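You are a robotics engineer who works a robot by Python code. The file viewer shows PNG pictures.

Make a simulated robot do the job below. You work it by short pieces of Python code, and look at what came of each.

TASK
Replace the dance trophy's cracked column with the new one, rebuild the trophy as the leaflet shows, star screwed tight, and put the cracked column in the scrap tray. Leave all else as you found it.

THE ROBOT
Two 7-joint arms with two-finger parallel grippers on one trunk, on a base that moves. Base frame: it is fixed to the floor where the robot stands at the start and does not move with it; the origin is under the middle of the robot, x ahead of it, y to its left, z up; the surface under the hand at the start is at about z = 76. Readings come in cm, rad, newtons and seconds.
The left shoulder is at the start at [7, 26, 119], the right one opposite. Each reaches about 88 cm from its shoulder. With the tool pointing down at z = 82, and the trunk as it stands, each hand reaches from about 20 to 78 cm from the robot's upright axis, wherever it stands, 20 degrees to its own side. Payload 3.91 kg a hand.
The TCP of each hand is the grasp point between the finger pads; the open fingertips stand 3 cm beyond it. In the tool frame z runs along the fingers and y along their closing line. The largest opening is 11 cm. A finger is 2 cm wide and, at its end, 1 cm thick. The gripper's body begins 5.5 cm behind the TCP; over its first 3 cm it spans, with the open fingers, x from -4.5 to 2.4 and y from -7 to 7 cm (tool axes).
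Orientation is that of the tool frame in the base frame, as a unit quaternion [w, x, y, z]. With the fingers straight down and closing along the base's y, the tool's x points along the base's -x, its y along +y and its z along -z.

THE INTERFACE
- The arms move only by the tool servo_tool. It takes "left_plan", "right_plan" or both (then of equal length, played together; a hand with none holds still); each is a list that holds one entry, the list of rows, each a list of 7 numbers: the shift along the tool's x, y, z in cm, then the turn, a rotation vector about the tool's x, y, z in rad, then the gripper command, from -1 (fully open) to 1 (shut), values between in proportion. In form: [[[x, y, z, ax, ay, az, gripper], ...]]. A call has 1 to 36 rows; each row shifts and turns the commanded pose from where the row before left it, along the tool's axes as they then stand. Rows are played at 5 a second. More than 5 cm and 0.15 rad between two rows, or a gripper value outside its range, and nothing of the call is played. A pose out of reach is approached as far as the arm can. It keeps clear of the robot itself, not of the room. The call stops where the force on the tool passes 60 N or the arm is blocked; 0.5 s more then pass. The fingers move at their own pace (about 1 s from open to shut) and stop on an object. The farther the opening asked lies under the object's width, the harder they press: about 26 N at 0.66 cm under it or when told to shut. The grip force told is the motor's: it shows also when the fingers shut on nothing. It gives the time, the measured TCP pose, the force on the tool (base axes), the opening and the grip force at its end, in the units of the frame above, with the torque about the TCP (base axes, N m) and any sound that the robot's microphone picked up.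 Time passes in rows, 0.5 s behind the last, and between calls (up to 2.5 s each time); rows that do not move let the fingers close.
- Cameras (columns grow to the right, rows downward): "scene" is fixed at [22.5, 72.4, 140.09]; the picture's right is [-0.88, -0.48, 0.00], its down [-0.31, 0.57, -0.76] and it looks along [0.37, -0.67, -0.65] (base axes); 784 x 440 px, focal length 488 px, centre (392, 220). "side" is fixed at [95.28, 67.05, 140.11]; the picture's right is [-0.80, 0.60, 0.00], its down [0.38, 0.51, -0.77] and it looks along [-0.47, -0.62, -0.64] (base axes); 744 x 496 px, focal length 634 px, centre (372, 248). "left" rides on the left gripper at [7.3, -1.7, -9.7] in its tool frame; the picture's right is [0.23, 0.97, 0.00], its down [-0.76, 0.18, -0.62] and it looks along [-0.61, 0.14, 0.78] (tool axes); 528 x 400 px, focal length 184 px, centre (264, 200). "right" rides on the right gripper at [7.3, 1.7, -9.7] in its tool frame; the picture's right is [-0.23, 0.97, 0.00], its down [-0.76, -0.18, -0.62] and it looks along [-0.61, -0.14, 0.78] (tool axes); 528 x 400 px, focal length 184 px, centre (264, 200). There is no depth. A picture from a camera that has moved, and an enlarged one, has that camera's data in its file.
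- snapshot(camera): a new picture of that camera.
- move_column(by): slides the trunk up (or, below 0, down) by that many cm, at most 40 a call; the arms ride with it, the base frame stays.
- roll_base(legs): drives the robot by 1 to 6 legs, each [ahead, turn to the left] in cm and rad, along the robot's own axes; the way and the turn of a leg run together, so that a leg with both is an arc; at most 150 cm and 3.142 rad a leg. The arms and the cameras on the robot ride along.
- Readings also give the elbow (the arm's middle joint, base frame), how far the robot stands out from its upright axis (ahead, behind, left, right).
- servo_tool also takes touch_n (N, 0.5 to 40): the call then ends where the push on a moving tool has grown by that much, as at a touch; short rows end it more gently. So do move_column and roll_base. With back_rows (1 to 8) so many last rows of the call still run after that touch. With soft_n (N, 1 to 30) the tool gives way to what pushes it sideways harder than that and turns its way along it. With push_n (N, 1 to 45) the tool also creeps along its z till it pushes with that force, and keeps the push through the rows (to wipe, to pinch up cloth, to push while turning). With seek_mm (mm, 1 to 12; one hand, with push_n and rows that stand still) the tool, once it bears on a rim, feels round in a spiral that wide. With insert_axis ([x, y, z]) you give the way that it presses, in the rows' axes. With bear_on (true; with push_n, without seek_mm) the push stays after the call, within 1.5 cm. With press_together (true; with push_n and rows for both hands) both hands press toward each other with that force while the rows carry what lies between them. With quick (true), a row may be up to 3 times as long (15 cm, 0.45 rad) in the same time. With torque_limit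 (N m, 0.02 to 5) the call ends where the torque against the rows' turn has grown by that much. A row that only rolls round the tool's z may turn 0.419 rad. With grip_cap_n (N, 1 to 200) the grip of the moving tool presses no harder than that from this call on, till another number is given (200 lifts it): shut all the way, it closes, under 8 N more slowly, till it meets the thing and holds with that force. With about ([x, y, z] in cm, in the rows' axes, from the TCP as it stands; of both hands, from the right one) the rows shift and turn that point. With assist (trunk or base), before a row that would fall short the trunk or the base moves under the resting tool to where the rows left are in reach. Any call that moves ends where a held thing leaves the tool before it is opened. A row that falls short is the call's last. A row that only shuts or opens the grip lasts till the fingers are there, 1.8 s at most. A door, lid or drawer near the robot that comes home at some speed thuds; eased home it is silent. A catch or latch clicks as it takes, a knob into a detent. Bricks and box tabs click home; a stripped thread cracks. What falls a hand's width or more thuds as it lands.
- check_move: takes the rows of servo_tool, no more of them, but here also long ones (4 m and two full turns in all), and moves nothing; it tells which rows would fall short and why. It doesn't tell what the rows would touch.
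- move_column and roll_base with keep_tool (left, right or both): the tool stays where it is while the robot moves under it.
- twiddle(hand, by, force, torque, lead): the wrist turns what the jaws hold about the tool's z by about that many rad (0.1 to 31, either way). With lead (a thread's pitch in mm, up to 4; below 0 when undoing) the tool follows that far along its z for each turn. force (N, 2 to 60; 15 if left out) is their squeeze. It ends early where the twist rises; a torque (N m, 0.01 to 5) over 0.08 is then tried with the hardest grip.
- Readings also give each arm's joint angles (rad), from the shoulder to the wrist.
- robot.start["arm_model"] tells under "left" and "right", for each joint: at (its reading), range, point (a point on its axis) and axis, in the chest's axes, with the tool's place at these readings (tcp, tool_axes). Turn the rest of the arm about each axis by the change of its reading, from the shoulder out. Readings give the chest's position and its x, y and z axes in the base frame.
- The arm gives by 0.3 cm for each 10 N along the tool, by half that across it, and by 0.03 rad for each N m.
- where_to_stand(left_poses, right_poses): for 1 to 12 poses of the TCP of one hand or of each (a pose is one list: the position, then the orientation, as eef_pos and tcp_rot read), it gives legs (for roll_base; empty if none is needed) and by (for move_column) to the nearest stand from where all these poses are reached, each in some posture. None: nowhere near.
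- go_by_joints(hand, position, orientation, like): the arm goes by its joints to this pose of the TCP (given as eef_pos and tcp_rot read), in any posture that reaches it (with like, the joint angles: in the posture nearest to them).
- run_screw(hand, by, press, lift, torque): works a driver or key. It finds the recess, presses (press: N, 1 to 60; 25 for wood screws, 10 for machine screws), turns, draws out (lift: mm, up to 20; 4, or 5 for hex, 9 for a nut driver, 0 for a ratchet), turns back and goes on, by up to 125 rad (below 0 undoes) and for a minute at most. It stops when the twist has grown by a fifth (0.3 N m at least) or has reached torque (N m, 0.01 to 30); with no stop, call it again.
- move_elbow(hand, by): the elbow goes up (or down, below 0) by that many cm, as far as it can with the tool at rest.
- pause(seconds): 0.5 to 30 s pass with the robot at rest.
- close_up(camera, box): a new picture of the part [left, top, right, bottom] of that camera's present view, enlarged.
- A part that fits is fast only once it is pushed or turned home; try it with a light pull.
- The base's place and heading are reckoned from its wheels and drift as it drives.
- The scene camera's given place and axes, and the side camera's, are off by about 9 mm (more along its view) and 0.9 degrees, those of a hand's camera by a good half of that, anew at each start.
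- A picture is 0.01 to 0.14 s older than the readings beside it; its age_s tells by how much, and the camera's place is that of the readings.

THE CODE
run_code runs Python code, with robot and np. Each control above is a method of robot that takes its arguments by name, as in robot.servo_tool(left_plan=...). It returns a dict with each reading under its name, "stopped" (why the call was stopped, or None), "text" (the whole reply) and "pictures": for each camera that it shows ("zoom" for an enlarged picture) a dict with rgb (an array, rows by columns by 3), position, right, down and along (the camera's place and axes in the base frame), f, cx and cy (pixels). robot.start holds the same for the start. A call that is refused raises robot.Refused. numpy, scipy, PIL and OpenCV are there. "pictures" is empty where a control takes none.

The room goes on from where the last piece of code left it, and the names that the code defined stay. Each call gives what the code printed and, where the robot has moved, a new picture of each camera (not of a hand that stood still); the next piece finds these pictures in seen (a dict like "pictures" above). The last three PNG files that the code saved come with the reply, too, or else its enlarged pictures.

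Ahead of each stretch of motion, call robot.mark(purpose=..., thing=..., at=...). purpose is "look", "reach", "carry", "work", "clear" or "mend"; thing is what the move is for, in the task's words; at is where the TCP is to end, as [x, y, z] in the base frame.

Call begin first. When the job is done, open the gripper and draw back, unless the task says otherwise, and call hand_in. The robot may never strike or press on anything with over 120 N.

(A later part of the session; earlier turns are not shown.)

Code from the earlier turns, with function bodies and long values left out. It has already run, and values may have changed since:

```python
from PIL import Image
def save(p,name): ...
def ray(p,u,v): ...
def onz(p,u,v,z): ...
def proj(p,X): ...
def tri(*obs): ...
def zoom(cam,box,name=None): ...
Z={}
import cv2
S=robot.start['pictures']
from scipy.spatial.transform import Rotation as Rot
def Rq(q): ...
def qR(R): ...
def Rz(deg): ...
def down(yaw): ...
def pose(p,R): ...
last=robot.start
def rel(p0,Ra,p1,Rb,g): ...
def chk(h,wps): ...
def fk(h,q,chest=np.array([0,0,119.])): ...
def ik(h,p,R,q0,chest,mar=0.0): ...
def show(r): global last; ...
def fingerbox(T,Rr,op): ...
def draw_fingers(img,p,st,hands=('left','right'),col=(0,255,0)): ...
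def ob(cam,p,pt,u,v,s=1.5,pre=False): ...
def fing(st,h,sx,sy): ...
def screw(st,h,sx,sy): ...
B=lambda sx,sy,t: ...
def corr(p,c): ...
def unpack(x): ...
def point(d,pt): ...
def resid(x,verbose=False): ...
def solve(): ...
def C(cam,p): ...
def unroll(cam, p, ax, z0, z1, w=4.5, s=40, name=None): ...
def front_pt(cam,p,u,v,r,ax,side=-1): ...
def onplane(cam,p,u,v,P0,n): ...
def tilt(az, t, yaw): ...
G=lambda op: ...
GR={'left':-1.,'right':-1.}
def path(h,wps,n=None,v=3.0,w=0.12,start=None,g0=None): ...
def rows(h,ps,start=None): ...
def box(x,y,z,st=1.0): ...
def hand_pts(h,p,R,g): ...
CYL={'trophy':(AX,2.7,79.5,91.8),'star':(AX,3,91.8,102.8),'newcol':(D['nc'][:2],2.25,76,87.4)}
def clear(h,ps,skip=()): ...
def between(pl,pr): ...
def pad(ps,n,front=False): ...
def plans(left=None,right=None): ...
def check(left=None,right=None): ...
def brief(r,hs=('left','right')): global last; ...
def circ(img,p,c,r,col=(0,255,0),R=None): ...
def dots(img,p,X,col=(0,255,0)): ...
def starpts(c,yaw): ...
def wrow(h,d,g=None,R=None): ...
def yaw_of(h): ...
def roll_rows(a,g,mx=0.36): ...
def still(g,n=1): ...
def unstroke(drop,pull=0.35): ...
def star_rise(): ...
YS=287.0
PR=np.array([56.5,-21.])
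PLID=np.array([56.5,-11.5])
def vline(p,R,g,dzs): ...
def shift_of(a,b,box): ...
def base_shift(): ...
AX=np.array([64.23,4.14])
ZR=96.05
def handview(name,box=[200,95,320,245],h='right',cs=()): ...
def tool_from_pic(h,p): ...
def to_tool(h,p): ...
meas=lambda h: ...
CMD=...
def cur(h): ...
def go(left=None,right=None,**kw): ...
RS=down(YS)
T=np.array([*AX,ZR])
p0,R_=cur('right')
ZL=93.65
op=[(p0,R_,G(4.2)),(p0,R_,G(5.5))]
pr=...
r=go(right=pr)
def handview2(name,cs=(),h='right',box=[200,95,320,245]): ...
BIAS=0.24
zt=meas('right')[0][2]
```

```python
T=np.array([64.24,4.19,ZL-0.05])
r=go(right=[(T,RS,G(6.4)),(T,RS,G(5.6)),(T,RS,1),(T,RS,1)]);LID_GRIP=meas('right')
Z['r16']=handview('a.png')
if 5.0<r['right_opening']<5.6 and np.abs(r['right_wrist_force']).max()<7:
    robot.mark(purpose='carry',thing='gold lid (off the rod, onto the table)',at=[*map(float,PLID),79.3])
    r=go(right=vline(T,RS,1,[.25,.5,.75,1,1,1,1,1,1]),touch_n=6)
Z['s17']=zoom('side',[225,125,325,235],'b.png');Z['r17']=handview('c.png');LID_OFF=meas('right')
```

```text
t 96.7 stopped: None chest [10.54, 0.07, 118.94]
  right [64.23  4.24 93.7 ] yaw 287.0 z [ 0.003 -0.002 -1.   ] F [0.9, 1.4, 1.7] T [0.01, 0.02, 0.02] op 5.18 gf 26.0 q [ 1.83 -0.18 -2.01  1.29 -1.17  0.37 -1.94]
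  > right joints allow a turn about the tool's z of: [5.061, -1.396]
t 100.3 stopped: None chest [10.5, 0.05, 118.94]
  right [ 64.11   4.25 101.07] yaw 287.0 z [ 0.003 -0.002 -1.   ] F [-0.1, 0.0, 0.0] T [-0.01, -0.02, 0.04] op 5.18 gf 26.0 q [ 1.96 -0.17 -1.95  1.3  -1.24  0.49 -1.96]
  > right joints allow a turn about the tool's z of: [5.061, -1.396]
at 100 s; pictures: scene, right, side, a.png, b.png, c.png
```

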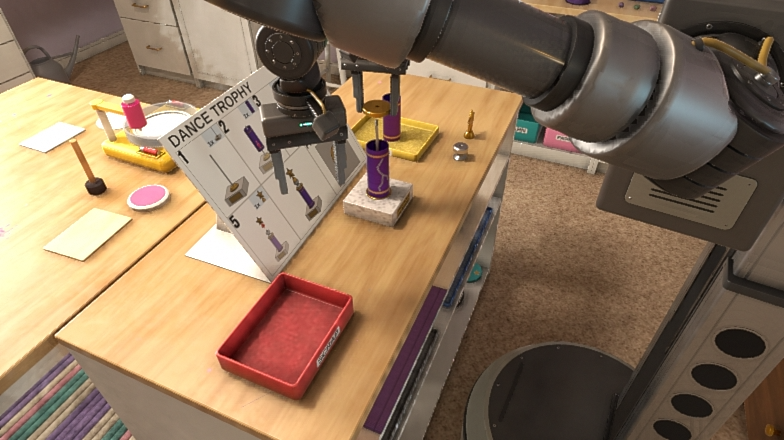

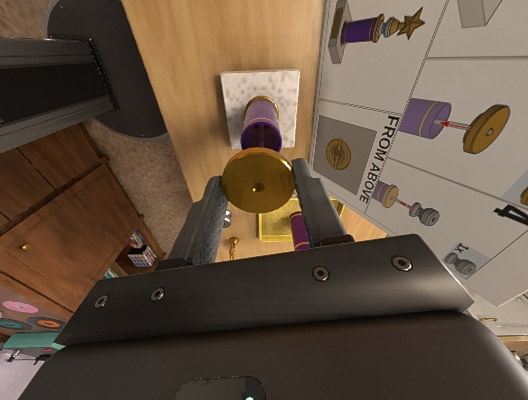

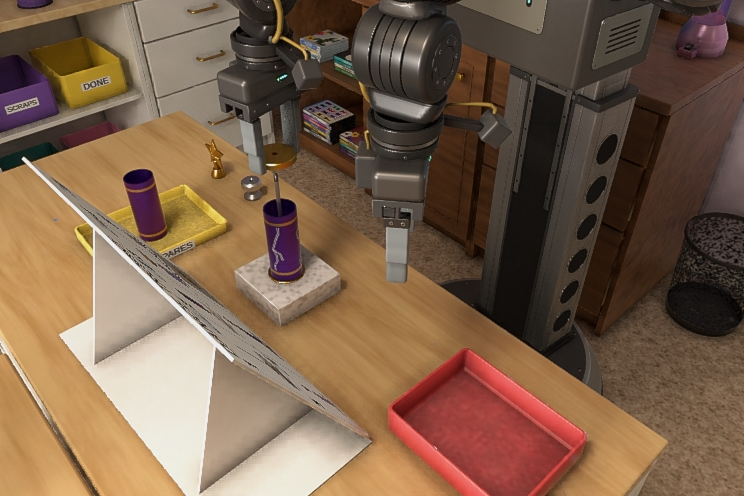

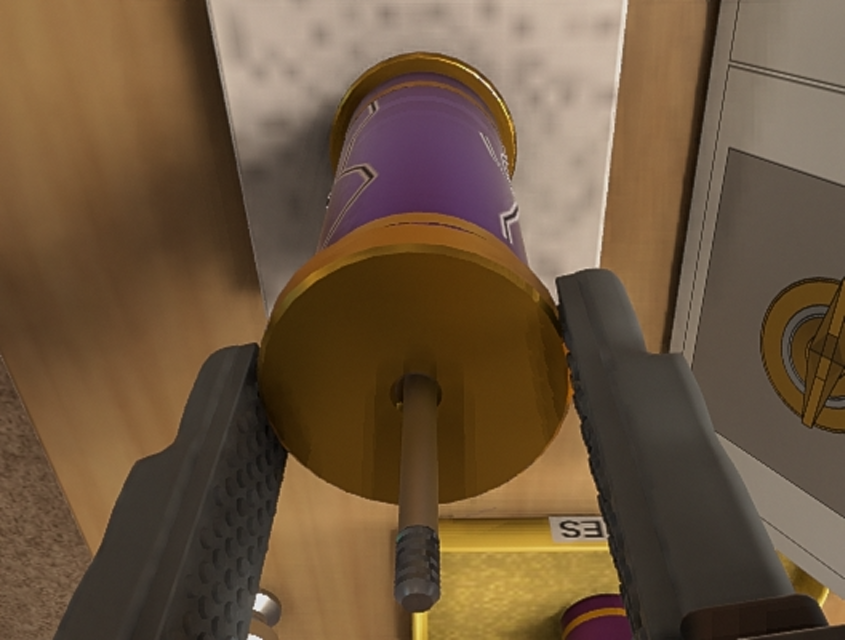

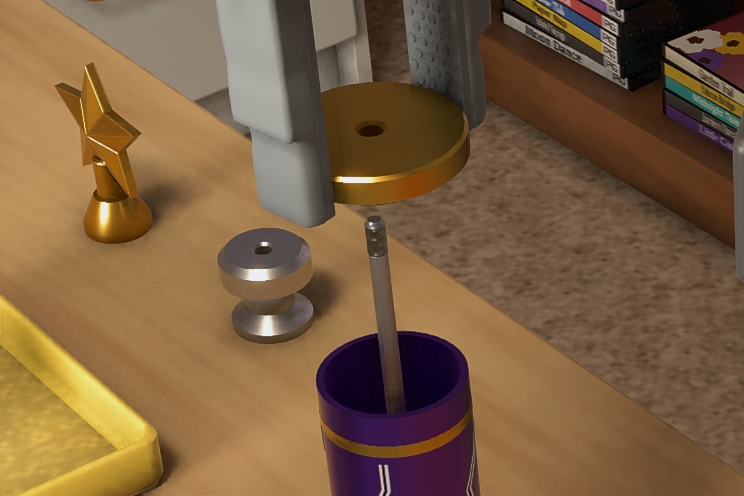

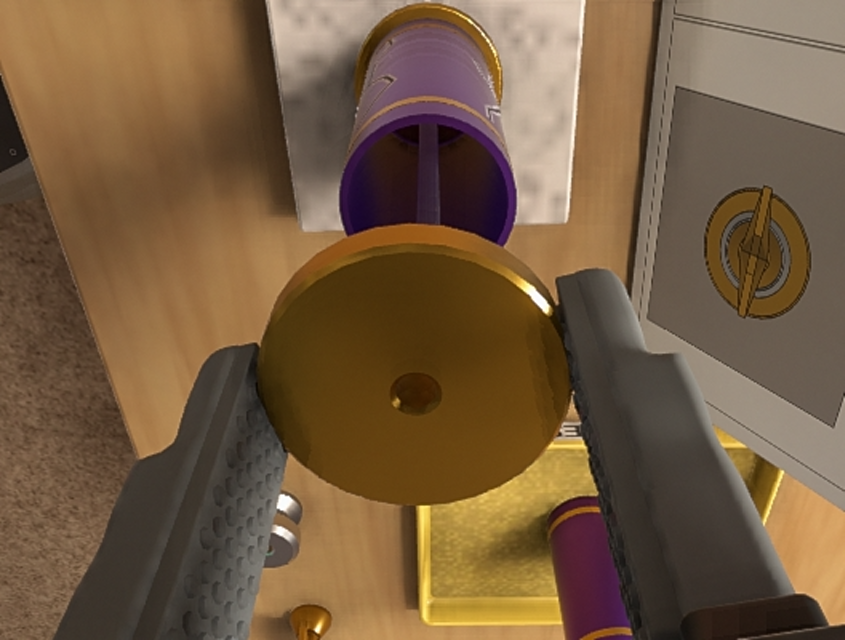

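```python
CYL['trophy']=(AX,2.7,79.5,90.9)
pr=path('right',[([63.4,0.5,101.3],RS,1),([58.3,-9,94],RS,1),([*PLID,85],RS,1),([*PLID,80.6],RS,1)],n=14)
print(clear('right',pr))
r=go(right=pr)
if not r['stopped']: r=go(right=vline([*PLID,80.6],RS,1,[-.25]*8),touch_n=2.0)
Z['r18']=handview('a.png');Z['sc18']=zoom('scene',[415,135,485,195],'b.png');LID_PARK=meas('right')
```

```text
{'table': (1.5, 13), 'trophy': (5.5, 12), 'star': (10.7, 13), 'newcol': (9.3, 13), 'riser': (6.0, 13), 'rod': (1.9, 0), 'leaflet': (13.5, 13)}
t 103.4 stopped: None chest [10.31, 0.03, 118.9]
  right [ 56.2  -11.73  80.49] yaw 287.0 z [ 0.003 -0.002 -1.   ] F [-0.7, -0.7, -0.4] T [0.01, 0.0, 0.01] op 5.18 gf 25.8 q [ 1.62  0.23 -2.1   1.84 -1.06 -0.09 -1.86]
  > right joints allow a turn about the tool's z of: [4.887, -1.222]
t 105.3 stopped: stopped in row 7 (right hand): the force on the tool changed by as much as was asked; the commanded pose now lies on the row's line, as far along as the tool got chest [10.31, 0.05, 118.89]
  right [ 56.4  -11.75  79.2 ] yaw 287.0 z [ 0.002 -0.004 -1.   ] F [-0.2, 0.2, 0.3] T [-0.01, 0.01, 0.02] op 5.18 gf 25.8 q [ 1.59  0.22 -2.11  1.81 -1.04 -0.11 -1.88]
  > right joints allow a turn about the tool's z of: [4.887, -1.222]
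  > stopped in row 7 (right hand): the force on the tool changed by as much as was asked; the commanded pose now lies on the row's line, as far along as the tool got
at 105 s; pictures: scene, right, side, a.png, b.png
```

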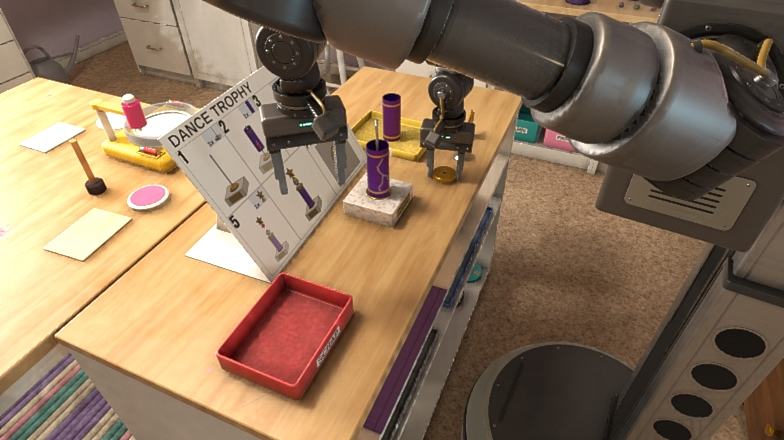

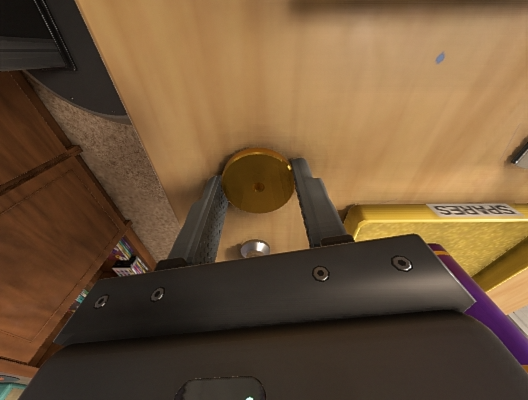

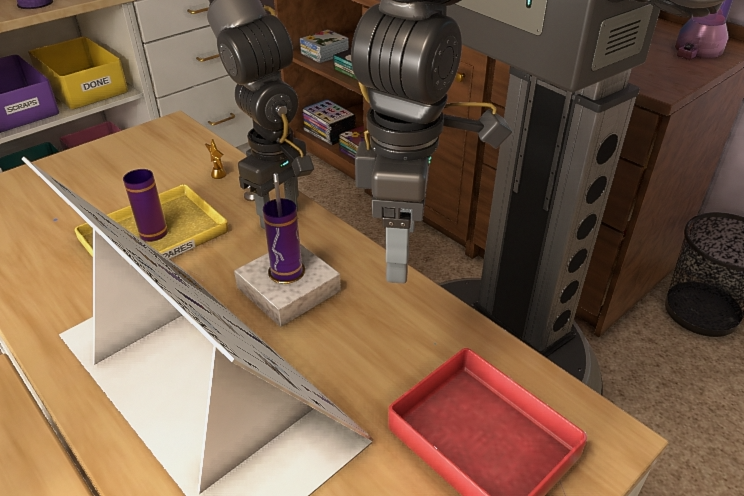

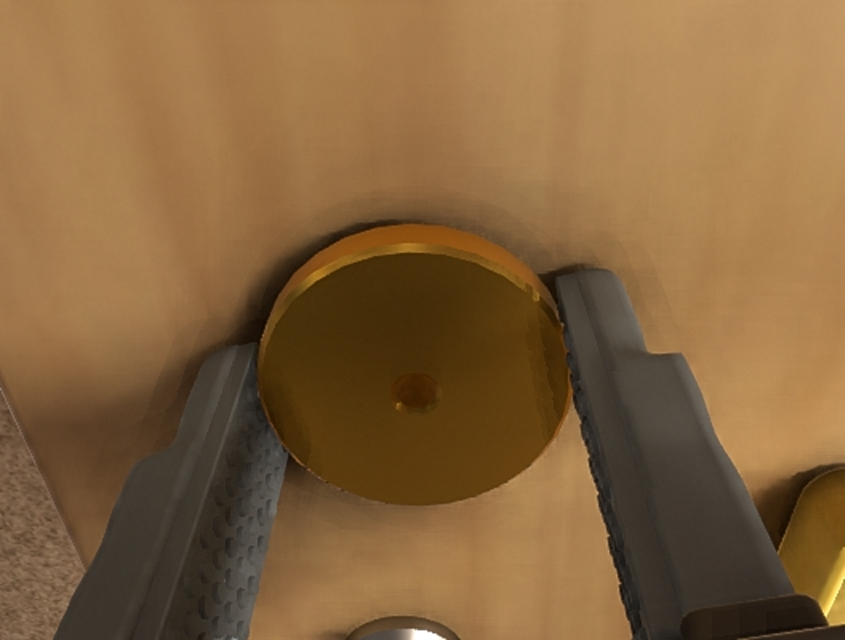

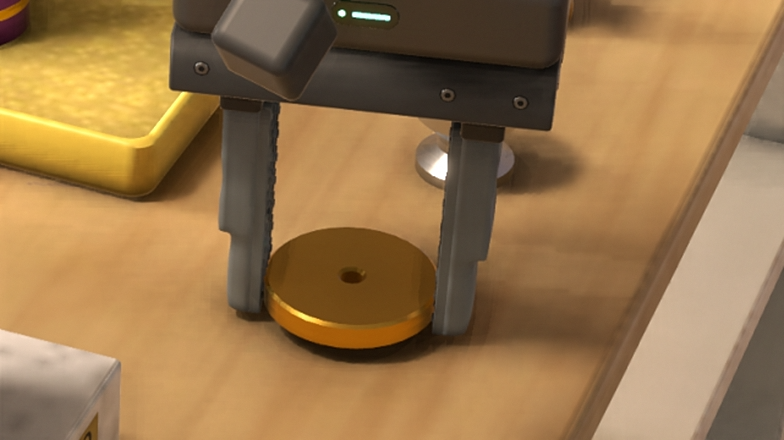

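```python
CMD['right']=(np.array([56.35,-11.75,79.2]),Rot.from_rotvec([-0.003,-0.002,0])*down(287.0))
p0,R_=cur('right');CYL['lid']=(p0[:2].copy(),2.7,76,77.4)
NC=np.array([74.84,-20.78]);ZN=88.3;ZC=91.8;RLc=down(-70)
op=[(p0+[0,0,.03],R_,G(6.0)),(p0+[0,0,.15],R_,G(7.2))]
pr=op+path('right',[(p0+[0,0,4],RS,G(7.2)),([63,-15.5,91.5],RS,G(7.2)),([72.5,-20,94],RS,G(7.2)),([*NC,92],RS,G(7.2)),([*NC,ZN],RS,G(7.2))],n=20,start=op[-1][:2],g0=G(7.2))
pl=pad(path('left',[([63.6,12,101.5],down(-62),G(7.5)),([*AX,99.5],RLc,G(7.5)),([*AX,ZC],RLc,G(7.5))],n=15),1)
pl=[(*cur('left'),GR['left'])]*7+pl
print(len(pl),len(pr));check(pl,pr)
```

```text
22 22
every row is in reach
L 22 {'table': (12.7, 21), 'trophy': (1.0, 20), 'star': (29.0, 21), 'newcol': (22.0, 21), 'riser': (22.8, 21), 'rod': (1.0, 21), 'lid': (15.9, 21), 'leaflet': (9.3, 21)}
R 22 {'table': (0.1, 0), 'trophy': (5.8, 3), 'star': (10.0, 1), 'newcol': (1.3, 19), 'riser': (5.6, 0), 'rod': (7.6, 7), 'lid': (0.3, 0), 'leaflet': (7.3, 21)}
between 8.95735193698364
at 105 s; pictures: scene, side
```

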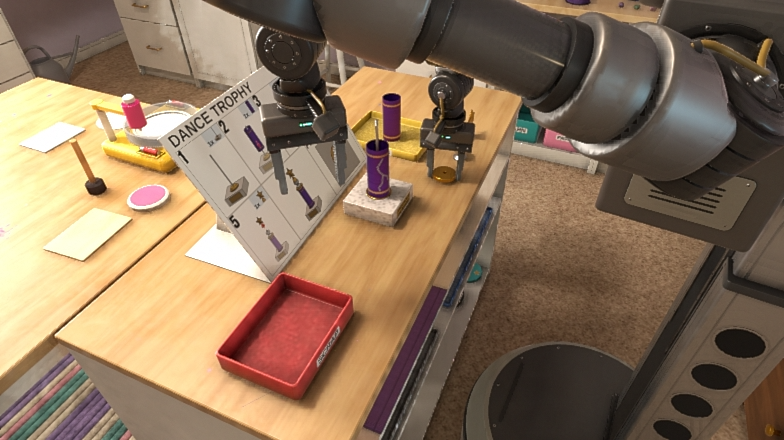

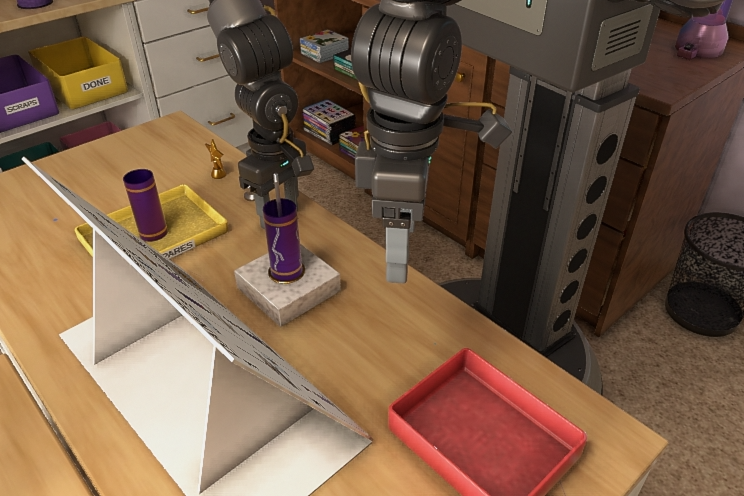

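```python
robot.mark(purpose='reach',thing='cracked column (right hand to the new column)',at=[*map(float,AX),ZC])
r=go(pl,pr)
p=zoom('side',[100,110,340,300]);Image.fromarray(draw_fingers(p['rgb'].copy(),C('side',p),last)).save('a.png')
Z['r19']=handview2('b.png',[(meas('right')[0][2]-87.35,2.25)])
BIAS=0
Z['l19']=handview2('c.png',[(meas('left')[0][2]-90.85,2.25),(meas('left')[0][2]-79.7,2.68)],h='left',box=[208,95,328,245]);BIAS=.24
```

```text
t 110.5 stopped: None chest [10.5, 0.01, 118.76]
  left [64.18  4.14 91.76] yaw 290.2 z [-0.001  0.006 -1.   ] F [-0.2, 0.2, 1.0] T [0.01, 0.02, 0.01] op 7.54 gf 0.1 q [ 1.86  0.01 -2.1   1.52 -1.06  0.32  1.86]
  right [ 74.97 -20.65  88.4 ] yaw 286.8 z [-0.001  0.006 -1.   ] F [-0.2, 0.7, 0.4] T [0.0, 0.0, 0.0] op 7.16 gf 0.0 q [ 1.74  0.22 -2.2   1.11 -1.09  0.4  -2.49]
  > left joints allow a turn about the tool's z of: [5.061, -1.222]
  > right joints allow a turn about the tool's z of: [5.76, -0.698]
at 110 s; pictures: scene, right, left, side, a.png, b.png, c.png
```

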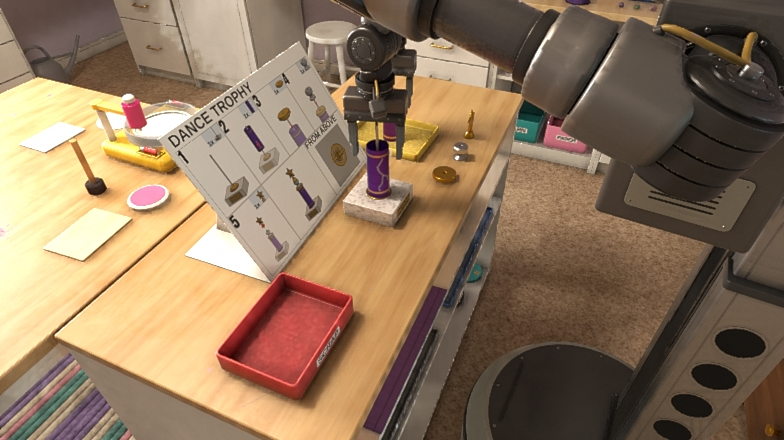

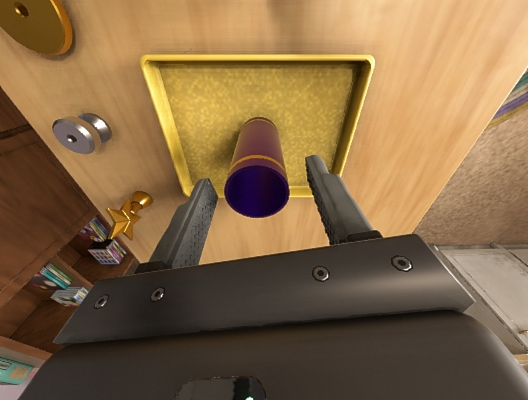

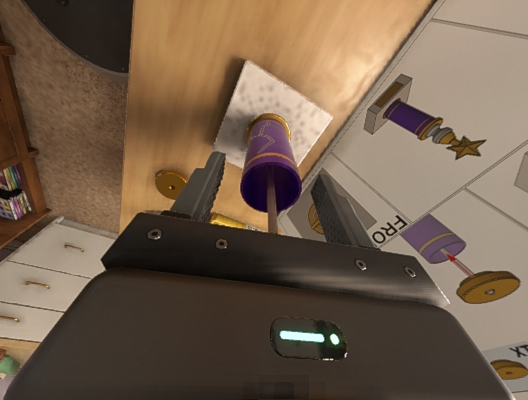

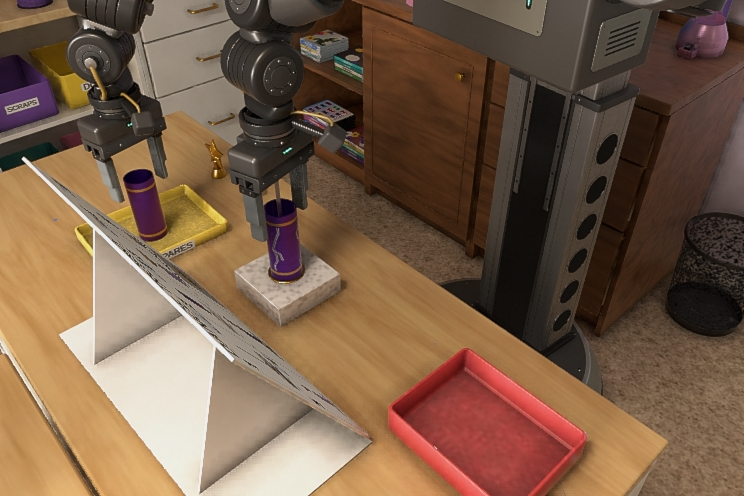

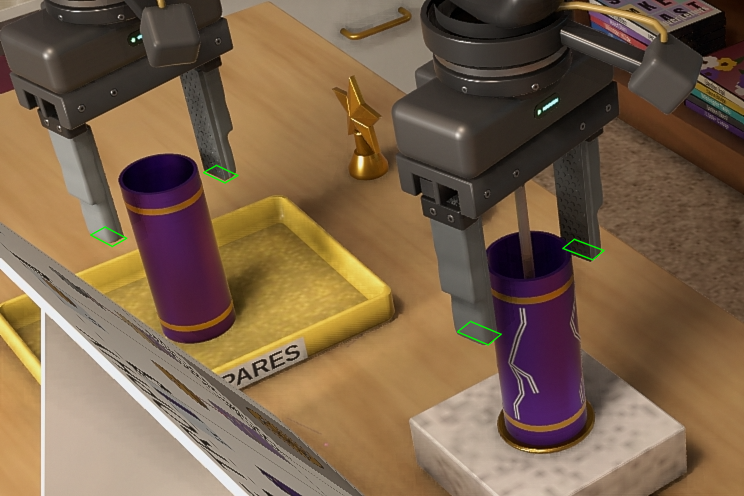

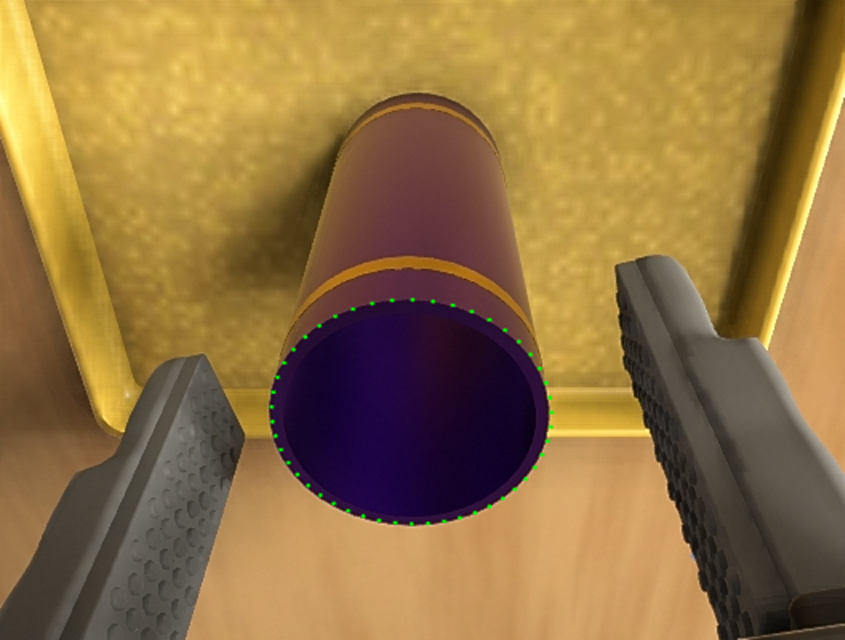

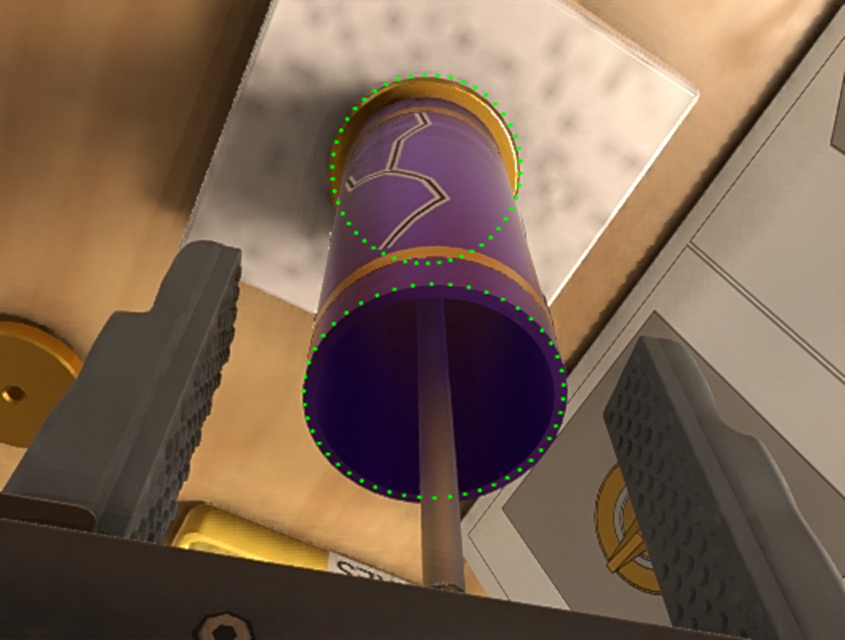

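```python
pL,RLc=cur('left');pR,_=cur('right')
gs=[G(5.8),G(4.8),1,1]
r=go([(pL,RLc,g) for g in gs],[(pR,RS,g) for g in gs])
RED=np.mean([onz(C('side',S['side']),586,435,79),onz(C('side',S['side']),389,408,79)],0)[:2];print('red',RED,np.mean([onz(C('scene',S['scene']),*q,79) for q in [(282,273),(354,296),(300,392),(218,352)]],0))
if 4.1<r['left_opening']<4.7:
    robot.mark(purpose='carry',thing='cracked column (to the scrap tray)',at=[*map(float,RED),88.3])
    r=go(left=vline(pL,RLc,1,[.25,.5,.75,1]),touch_n=6)
zoom('side',[215,150,355,330],'a.png')
pL2=cur('left')[0]
pl=path('left',[([*AX,104],RLc,1),([*AX,109.6],RLc,1),([63.5,9,110.8],RLc,1),([60.5,30,103],down(-60),1),([*RED,93],down(-55),1),([*RED,89.2],down(-55),1)],n=28)
prr=path('right',[([*NC,93],RS,1),([73,-18.5,104],RS,1),([68,-7,110.6],RS,1),([64.6,2.5,110.6],RS,1),([*AX,109.6],RS,1)],n=16)
pr=[(pR,RS,1)]*12+prr
check(pl,pr)
print(np.array([np.r_[a[0],b[0]] for a,b in zip(pl,pr)]).round(1))
```

```text
t 112.0 stopped: None chest [10.51, 0.03, 118.75]
  left [64.21  4.16 91.73] yaw 290.2 z [-0.003  0.002 -1.   ] F [-1.1, -0.8, 1.6] T [-0.03, -0.01, -0.02] op 4.41 gf 25.8 q [ 1.86  0.01 -2.1   1.51 -1.06  0.32  1.86]
  right [ 75.01 -20.62  88.38] yaw 286.8 z [-0.004  0.005 -1.   ] F [0.2, 0.6, -0.3] T [-0.01, 0.01, -0.01] op 4.43 gf 25.5 q [ 1.74  0.22 -2.2   1.11 -1.09  0.4  -2.49]
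  > left joints allow a turn about the tool's z of: [5.061, -1.222]
  > right joints allow a turn about the tool's z of: [5.76, -0.698]
red [59.506 39.456] [59.936 39.318 79.   ]
t 113.6 stopped: None chest [10.52, 0.02, 118.75]
  left [64.18  4.18 94.05] yaw 290.2 z [-0.     0.003 -1.   ] F [0.1, 1.0, 0.0] T [0.0, 0.01, 0.0] op 4.41 gf 25.7 q [ 1.9   0.02 -2.08  1.53 -1.09  0.35  1.87]
  > left joints allow a turn about the tool's z of: [5.061, -1.222]
every row is in reach
L 28 {'table': (10.1, 27), 'trophy': (1.0, 0), 'star': (30.6, 0), 'newcol': (23.9, 0), 'riser': (26.0, 0), 'rod': (0.0, 0), 'lid': (19.9, 0), 'leaflet': (12.4, 0)}
R 28 {'table': (9.2, 0), 'trophy': (15.4, 0), 'star': (13.5, 0), 'newcol': (0.0, 0), 'riser': (16.5, 11), 'rod': (10.3, 27), 'lid': (18.3, 11), 'leaflet': (7.3, 0)}
between 10.177414218436304
[[ 64.2   4.1  94.9  74.8 -20.8  88.3]
 [ 64.2   4.1  96.6  74.8 -20.8  88.3]
 [ 64.2   4.1  99.   74.8 -20.8  88.3]
 [ 64.2   4.1 101.3  74.8 -20.8  88.3]
 [ 64.2   4.1 103.6  74.8 -20.8  88.3]
 [ 64.2   4.1 106.2  74.8 -20.8  88.3]
 [ 64.2   4.1 108.8  74.8 -20.8  88.3]
 [ 64.2   4.5 110.   74.8 -20.8  88.3]
 [ 63.8   7.  110.6  74.8 -20.8  88.3]
 [ 63.4   9.6 110.8  74.8 -20.8  88.3]
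 [ 63.1  11.8 110.6  74.8 -20.8  88.3]
 [ 62.7  14.1 110.2  74.8 -20.8  88.3]
 [ 62.4  16.4 109.6  74.8 -20.8  89.1]
 [ 62.1  18.7 108.8  74.8 -20.8  91.4]
 [ 61.7  20.9 107.9  74.8 -20.7  94.4]
 [ 61.4  23.1 106.9  74.5 -20.4  97.6]
 [ 61.1  25.2 105.8  73.9 -19.7 100.7]
 [ 60.8  27.3 104.6  73.2 -18.8 103.3]
 [ 60.6  29.2 103.5  72.5 -17.6 105.3]
 [ 60.4  31.1 102.3  71.5 -15.5 107.3]
 [ 60.1  33.2 100.9  70.3 -12.8 109. ]
 [ 59.9  35.3  99.4  69.1  -9.9 110.1]
 [ 59.7  37.2  97.6  68.   -7.  110.6]
 [ 59.6  38.6  95.7  66.9  -4.2 110.6]
 [ 59.5  39.4  93.7  65.8  -1.3 110.6]
 [ 59.5  39.5  91.6  64.9   1.6 110.6]
 [ 59.5  39.5  89.8  64.4   3.5 110.1]
 [ 59.5  39.5  89.2  64.2   4.1 109.6]]
at 114 s; pictures: scene, right, left, side, a.png
```

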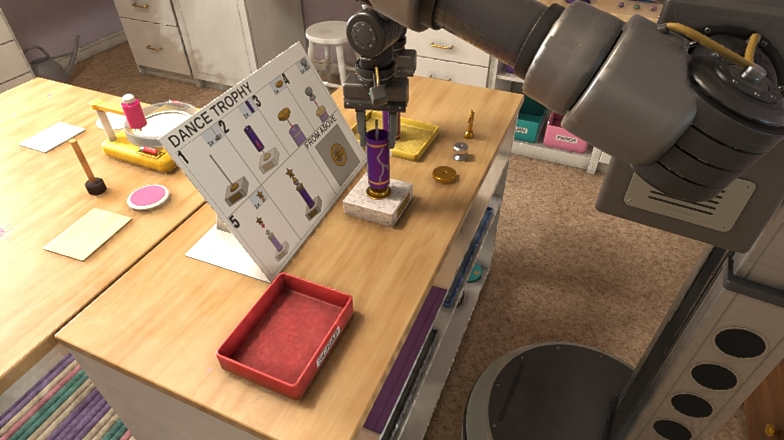

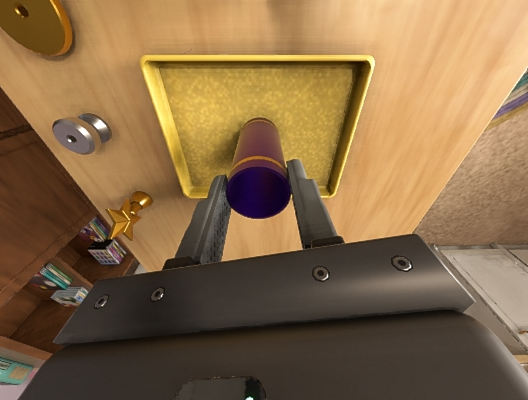

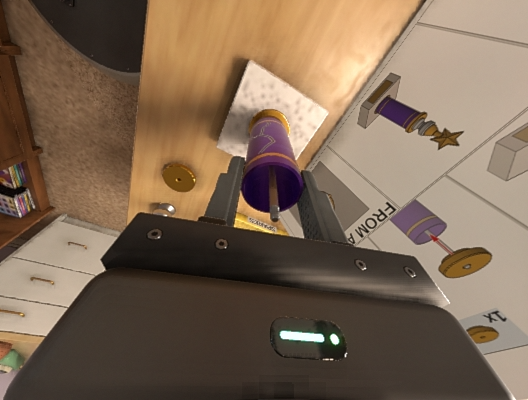

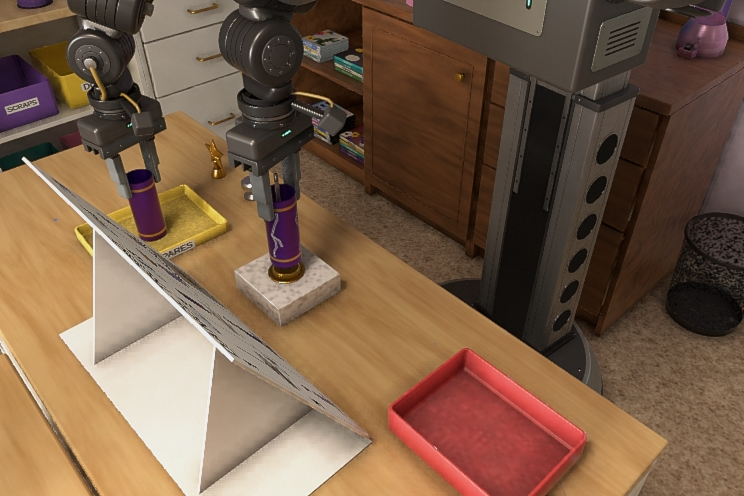

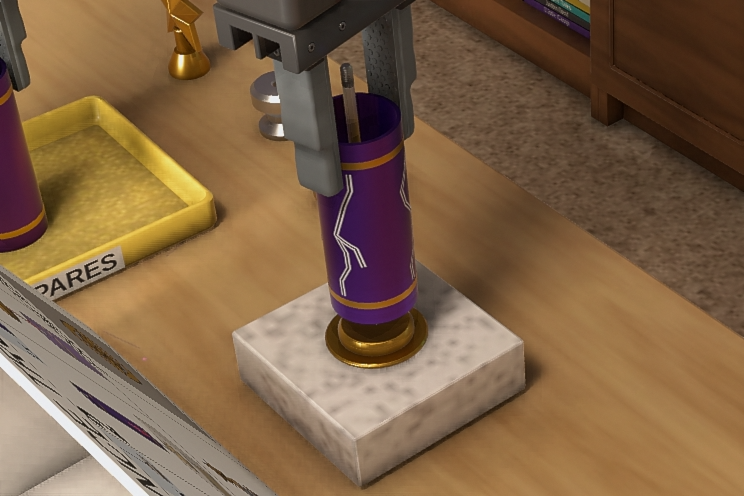

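```python
r=go(pl,pr)
if not r['stopped']: r=go(left=vline([*RED,89.2],down(-55),1,[-.25]*7),touch_n=2.0)
print(meas('right')[0])
Z['s20']=zoom('side',[200,80,380,310]);Z['sc20']=zoom('scene',[320,40,440,220])
def axisview(name,z0,z1,s=45):
    ims=[]
    for cam in ('side','scene'):
        q=C(cam,S[cam]);uv=proj(q,np.array([[*AX,z0],[*AX,z1]]));m=28 if cam=='side' else 22
        p=zoom(cam,[int(uv[:,0].min()-m),max(0,int(uv[:,1].min()-4)),int(uv[:,0].max()+m),int(uv[:,1].max()+4)])
        ims.append(unroll(cam,p,AX,z0,z1,s=s))
    im=np.concatenate(ims,1);Image.fromarray(im).save(name);return im
axisview('a.png',92,110);axisview('b.png',76,84,60);zoom('side',[400,260,620,496],'c.png')
```

```text
t 119.7 stopped: None chest [10.49, 0.06, 119.04]
  left [59.61 39.32 89.39] yaw 305.0 z [ 0.     0.004 -1.   ] F [-0.8, 0.2, -0.4] T [0.01, 0.01, 0.02] op 4.41 gf 26.2 q [ 1.87  0.87 -2.17  1.84 -1.17  0.08  1.53]
  right [ 64.5    4.05 109.65] yaw 286.8 z [-0.004  0.005 -1.   ] F [0.6, -0.2, -0.3] T [-0.03, -0.01, 0.01] op 4.43 gf 26.1 q [ 2.14 -0.19 -2.    1.23 -1.25  0.71 -2.02]
  > left joints allow a turn about the tool's z of: [4.538, -1.396]
  > right joints allow a turn about the tool's z of: [5.061, -1.396]
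t 121.6 stopped: stopped in row 7 (left hand): the force on the tool changed by as much as was asked; the commanded pose now lies on the row's line, as far along as the tool got chest [10.49, 0.1, 119.03]
  left [59.66 39.41 88.02] yaw 305.0 z [ 0.     0.004 -1.   ] F [0.0, 0.1, 0.0] T [-0.01, 0.02, -0.02] op 4.41 gf 26.1 q [ 1.83  0.87 -2.17  1.82 -1.15  0.06  1.52]
  > left joints allow a turn about the tool's z of: [4.538, -1.571]
  > stopped in row 7 (left hand): the force on the tool changed by as much as was asked; the commanded pose now lies on the row's line, as far along as the tool got
[ 64.47   4.07 109.62]
at 122 s; pictures: scene, right, left, side, a.png, b.png, c.png
```

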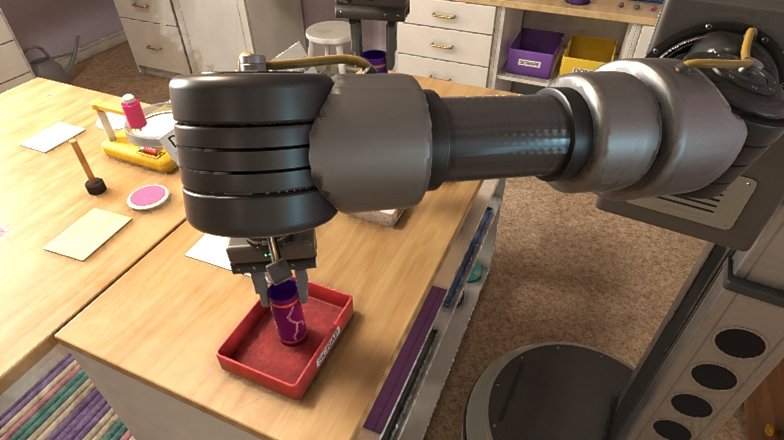

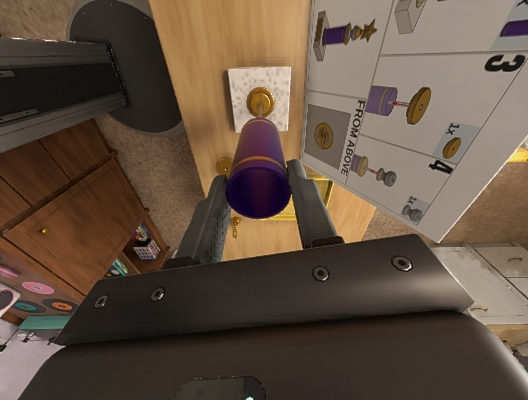

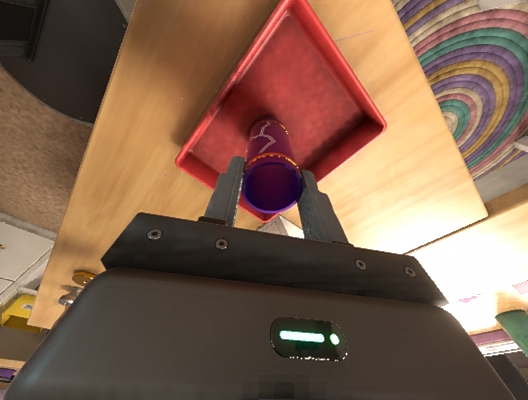

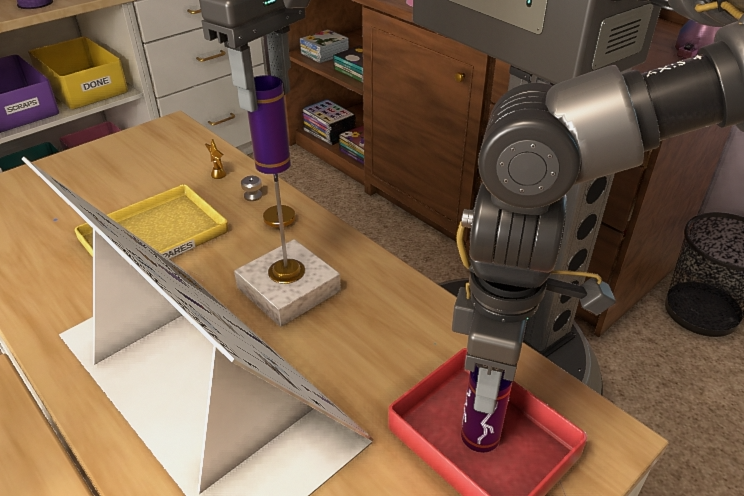

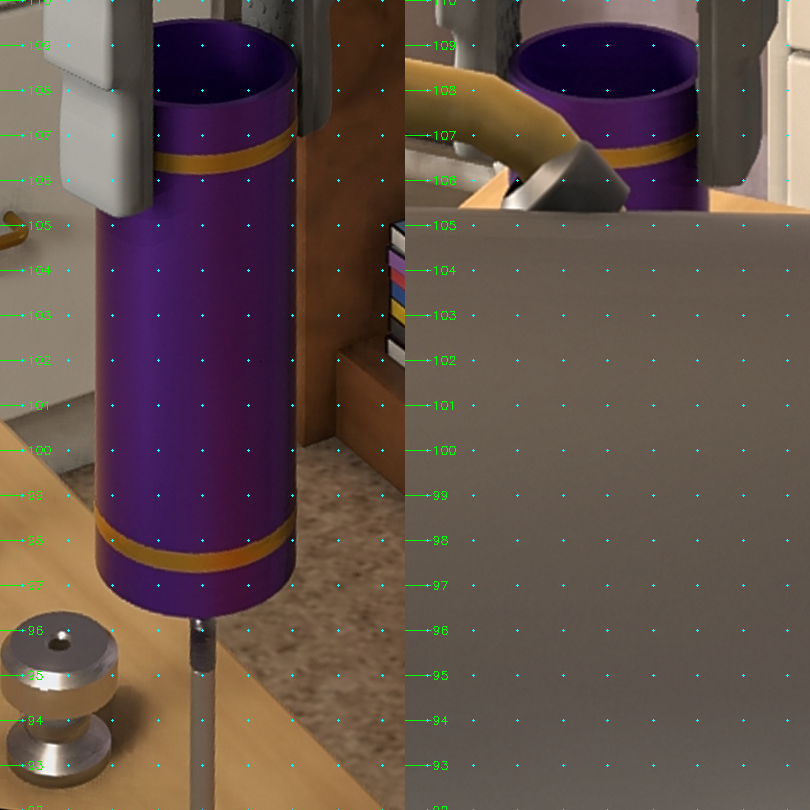

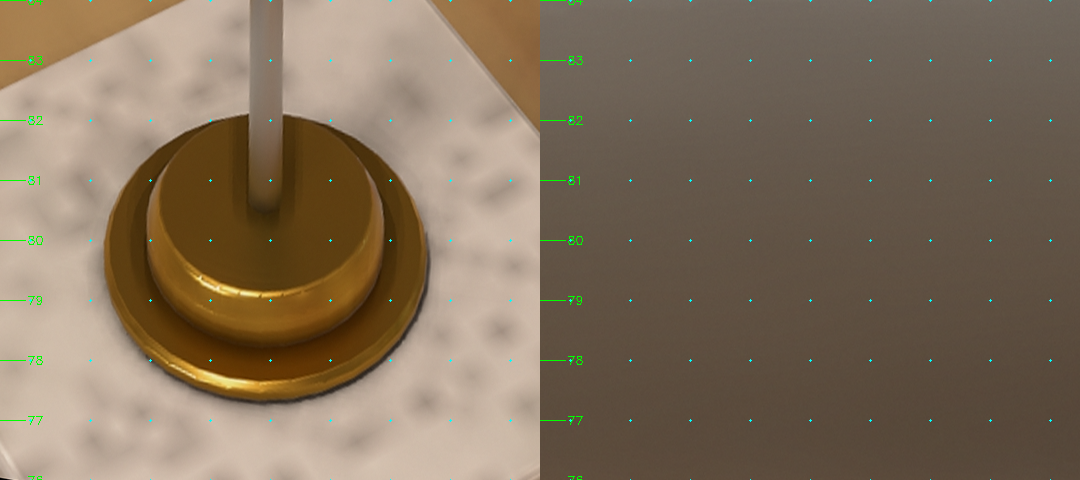

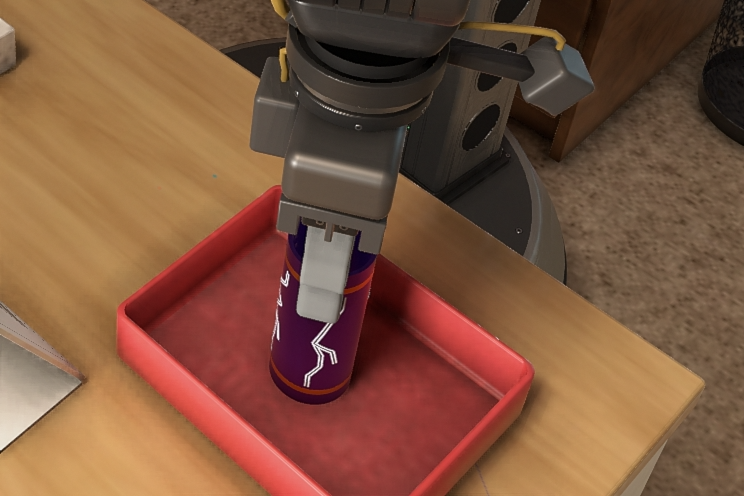

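```python
pL,RLc=cur('left');CYL['old']=(pL[:2].copy(),2.25,76,87.2);del CYL['newcol']
CMD['right']=(np.array([64.43,4.09,109.63]),Rot.from_rotvec([0.003,0.002,0])*down(286.9))
op=[(pL,RLc,G(5.2)),(pL,RLc,G(7))]
pl=op+path('left',[(pL+[0,0,5],RLc,G(7)),([61,33,99],down(-48),G(5)),([62,28,101],down(-45),G(4))],n=12,g0=G(7))
pr=path('right',[([*AX,106],RS,1),([*AX,93.2],RS,1)],n=14)
print(clear('left',pl),between(pl,pr))
robot.mark(purpose='carry',thing='new column (down the rod onto its seat)',at=[*map(float,AX),91.8])
r=go(pl,pr)
axisview('a.png',76,93);Z['r21']=handview2('b.png',[(meas('right')[0][2]-79.7,2.68)])
```

```text
{'table': (8.9, 0), 'trophy': (20.0, 13), 'star': (53.2, 13), 'riser': (47.4, 13), 'rod': (18.9, 13), 'lid': (40.2, 13), 'old': (0.3, 0), 'leaflet': (12.0, 1)} 5.284660394220145
t 124.9 stopped: None chest [10.48, 0.13, 119.12]
  left [ 61.6   28.04 101.08] yaw 315.0 z [ 0.003  0.001 -1.   ] F [-0.3, -0.3, -0.5] T [0.02, 0.0, 0.04] op 4.05 gf 0.0 q [ 2.05  0.63 -2.05  1.87 -1.28  0.31  1.98]
  right [64.17  4.09 93.  ] yaw 286.8 z [-0.004  0.005 -1.   ] F [0.1, -0.5, -0.5] T [0.0, -0.01, -0.01] op 4.43 gf 25.3 q [ 1.86 -0.19 -2.09  1.31 -1.07  0.42 -1.9 ]
  > left joints allow a turn about the tool's z of: [5.061, -1.047]
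  > right joints allow a turn about the tool's z of: [5.061, -1.396]
at 125 s; pictures: scene, right, left, side, a.png, b.png
```

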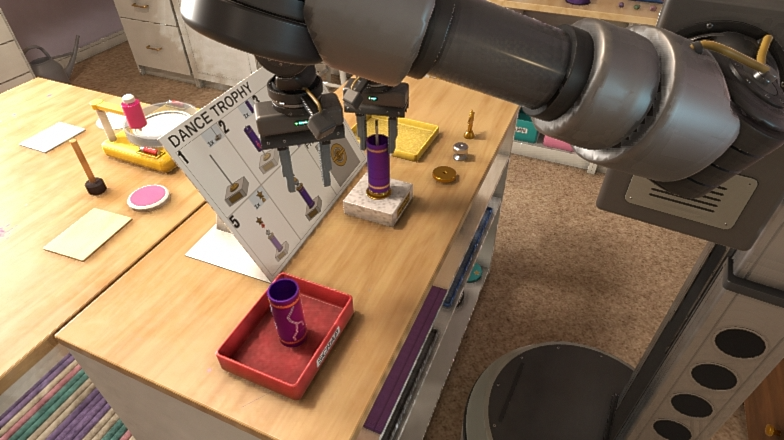

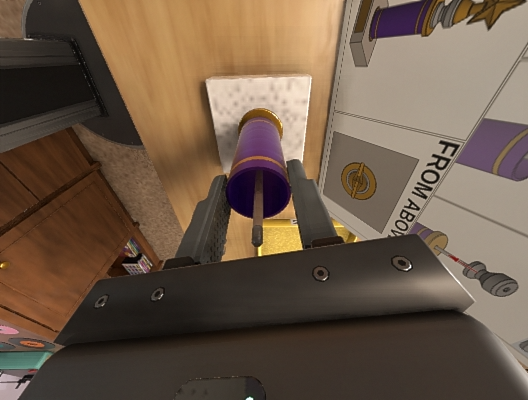

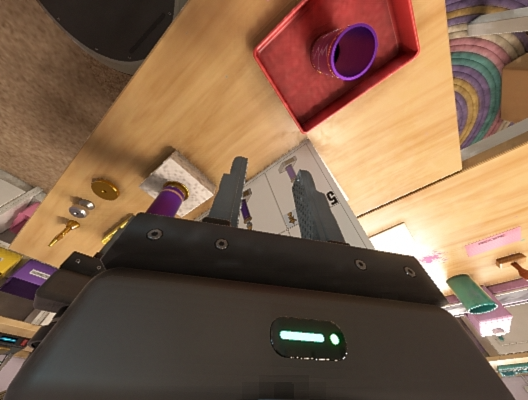

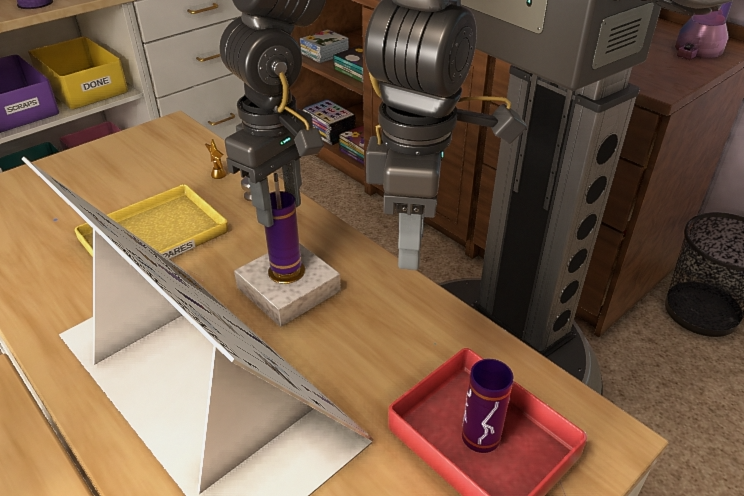

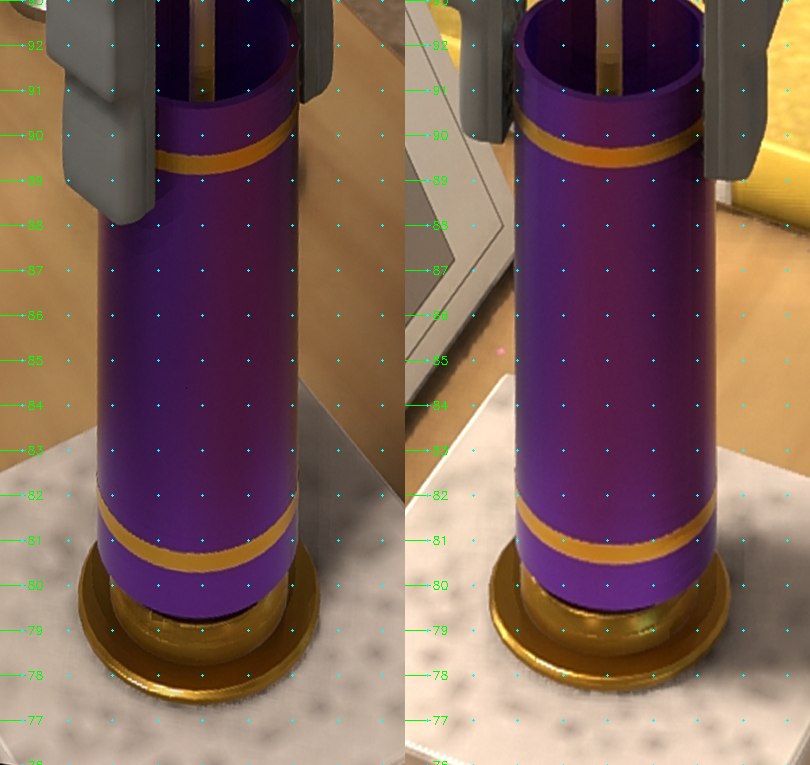

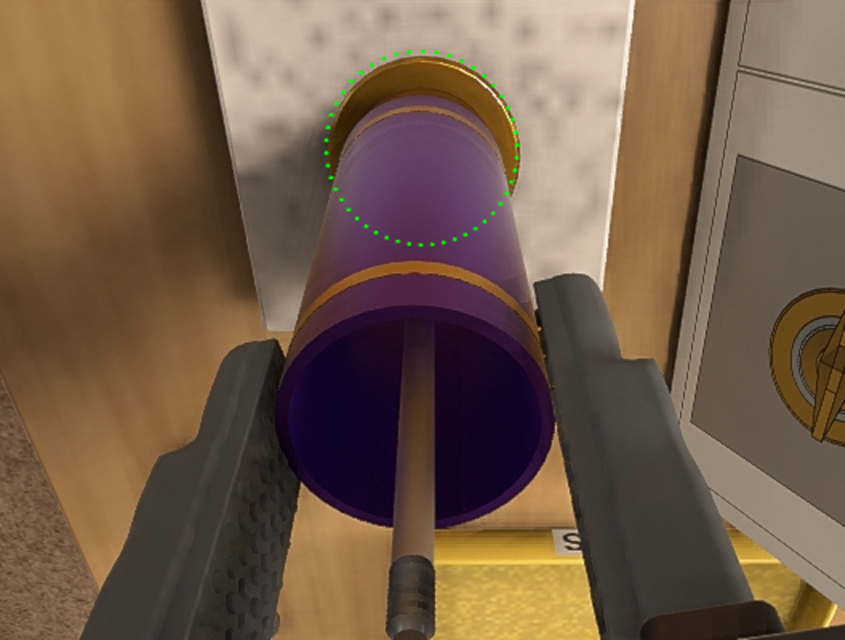

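```python
def evec(cam):
    d=AX-C(cam,S[cam])['position'][:2];d/=np.linalg.norm(d);return np.array([d[1],-d[0]])
def offs(a_side,a_scene): return np.linalg.solve(np.array([evec('side'),evec('scene')]),[a_side,a_scene])
o=offs(-0.03,0.155);print(o)
p0=cur('right')[0]-[o[0],o[1]*0.9,0.15]
r=go(right=[(p0,RS,1)]+vline(p0,RS,1,[-.25]*8),touch_n=5)
axisview('a.png',76,93)
```

```text
[-0.064 -0.194]
t 127.1 stopped: stopped in row 8 (right hand): the force on the tool changed by as much as was asked; the commanded pose now lies on the row's line, as far along as the tool got chest [10.46, 0.08, 119.11]
  right [64.18  4.2  91.93] yaw 286.8 z [ 0.001  0.004 -1.   ] F [-0.3, -0.1, -0.3] T [-0.05, 0.01, -0.01] op 4.43 gf 26.0 q [ 1.83 -0.2  -2.1   1.3  -1.06  0.4  -1.9 ]
  > right joints allow a turn about the tool's z of: [5.061, -1.396]
  > stopped in row 8 (right hand): the force on the tool changed by as much as was asked; the commanded pose now lies on the row's line, as far along as the tool got
at 127 s; pictures: scene, right, side, a.png
```

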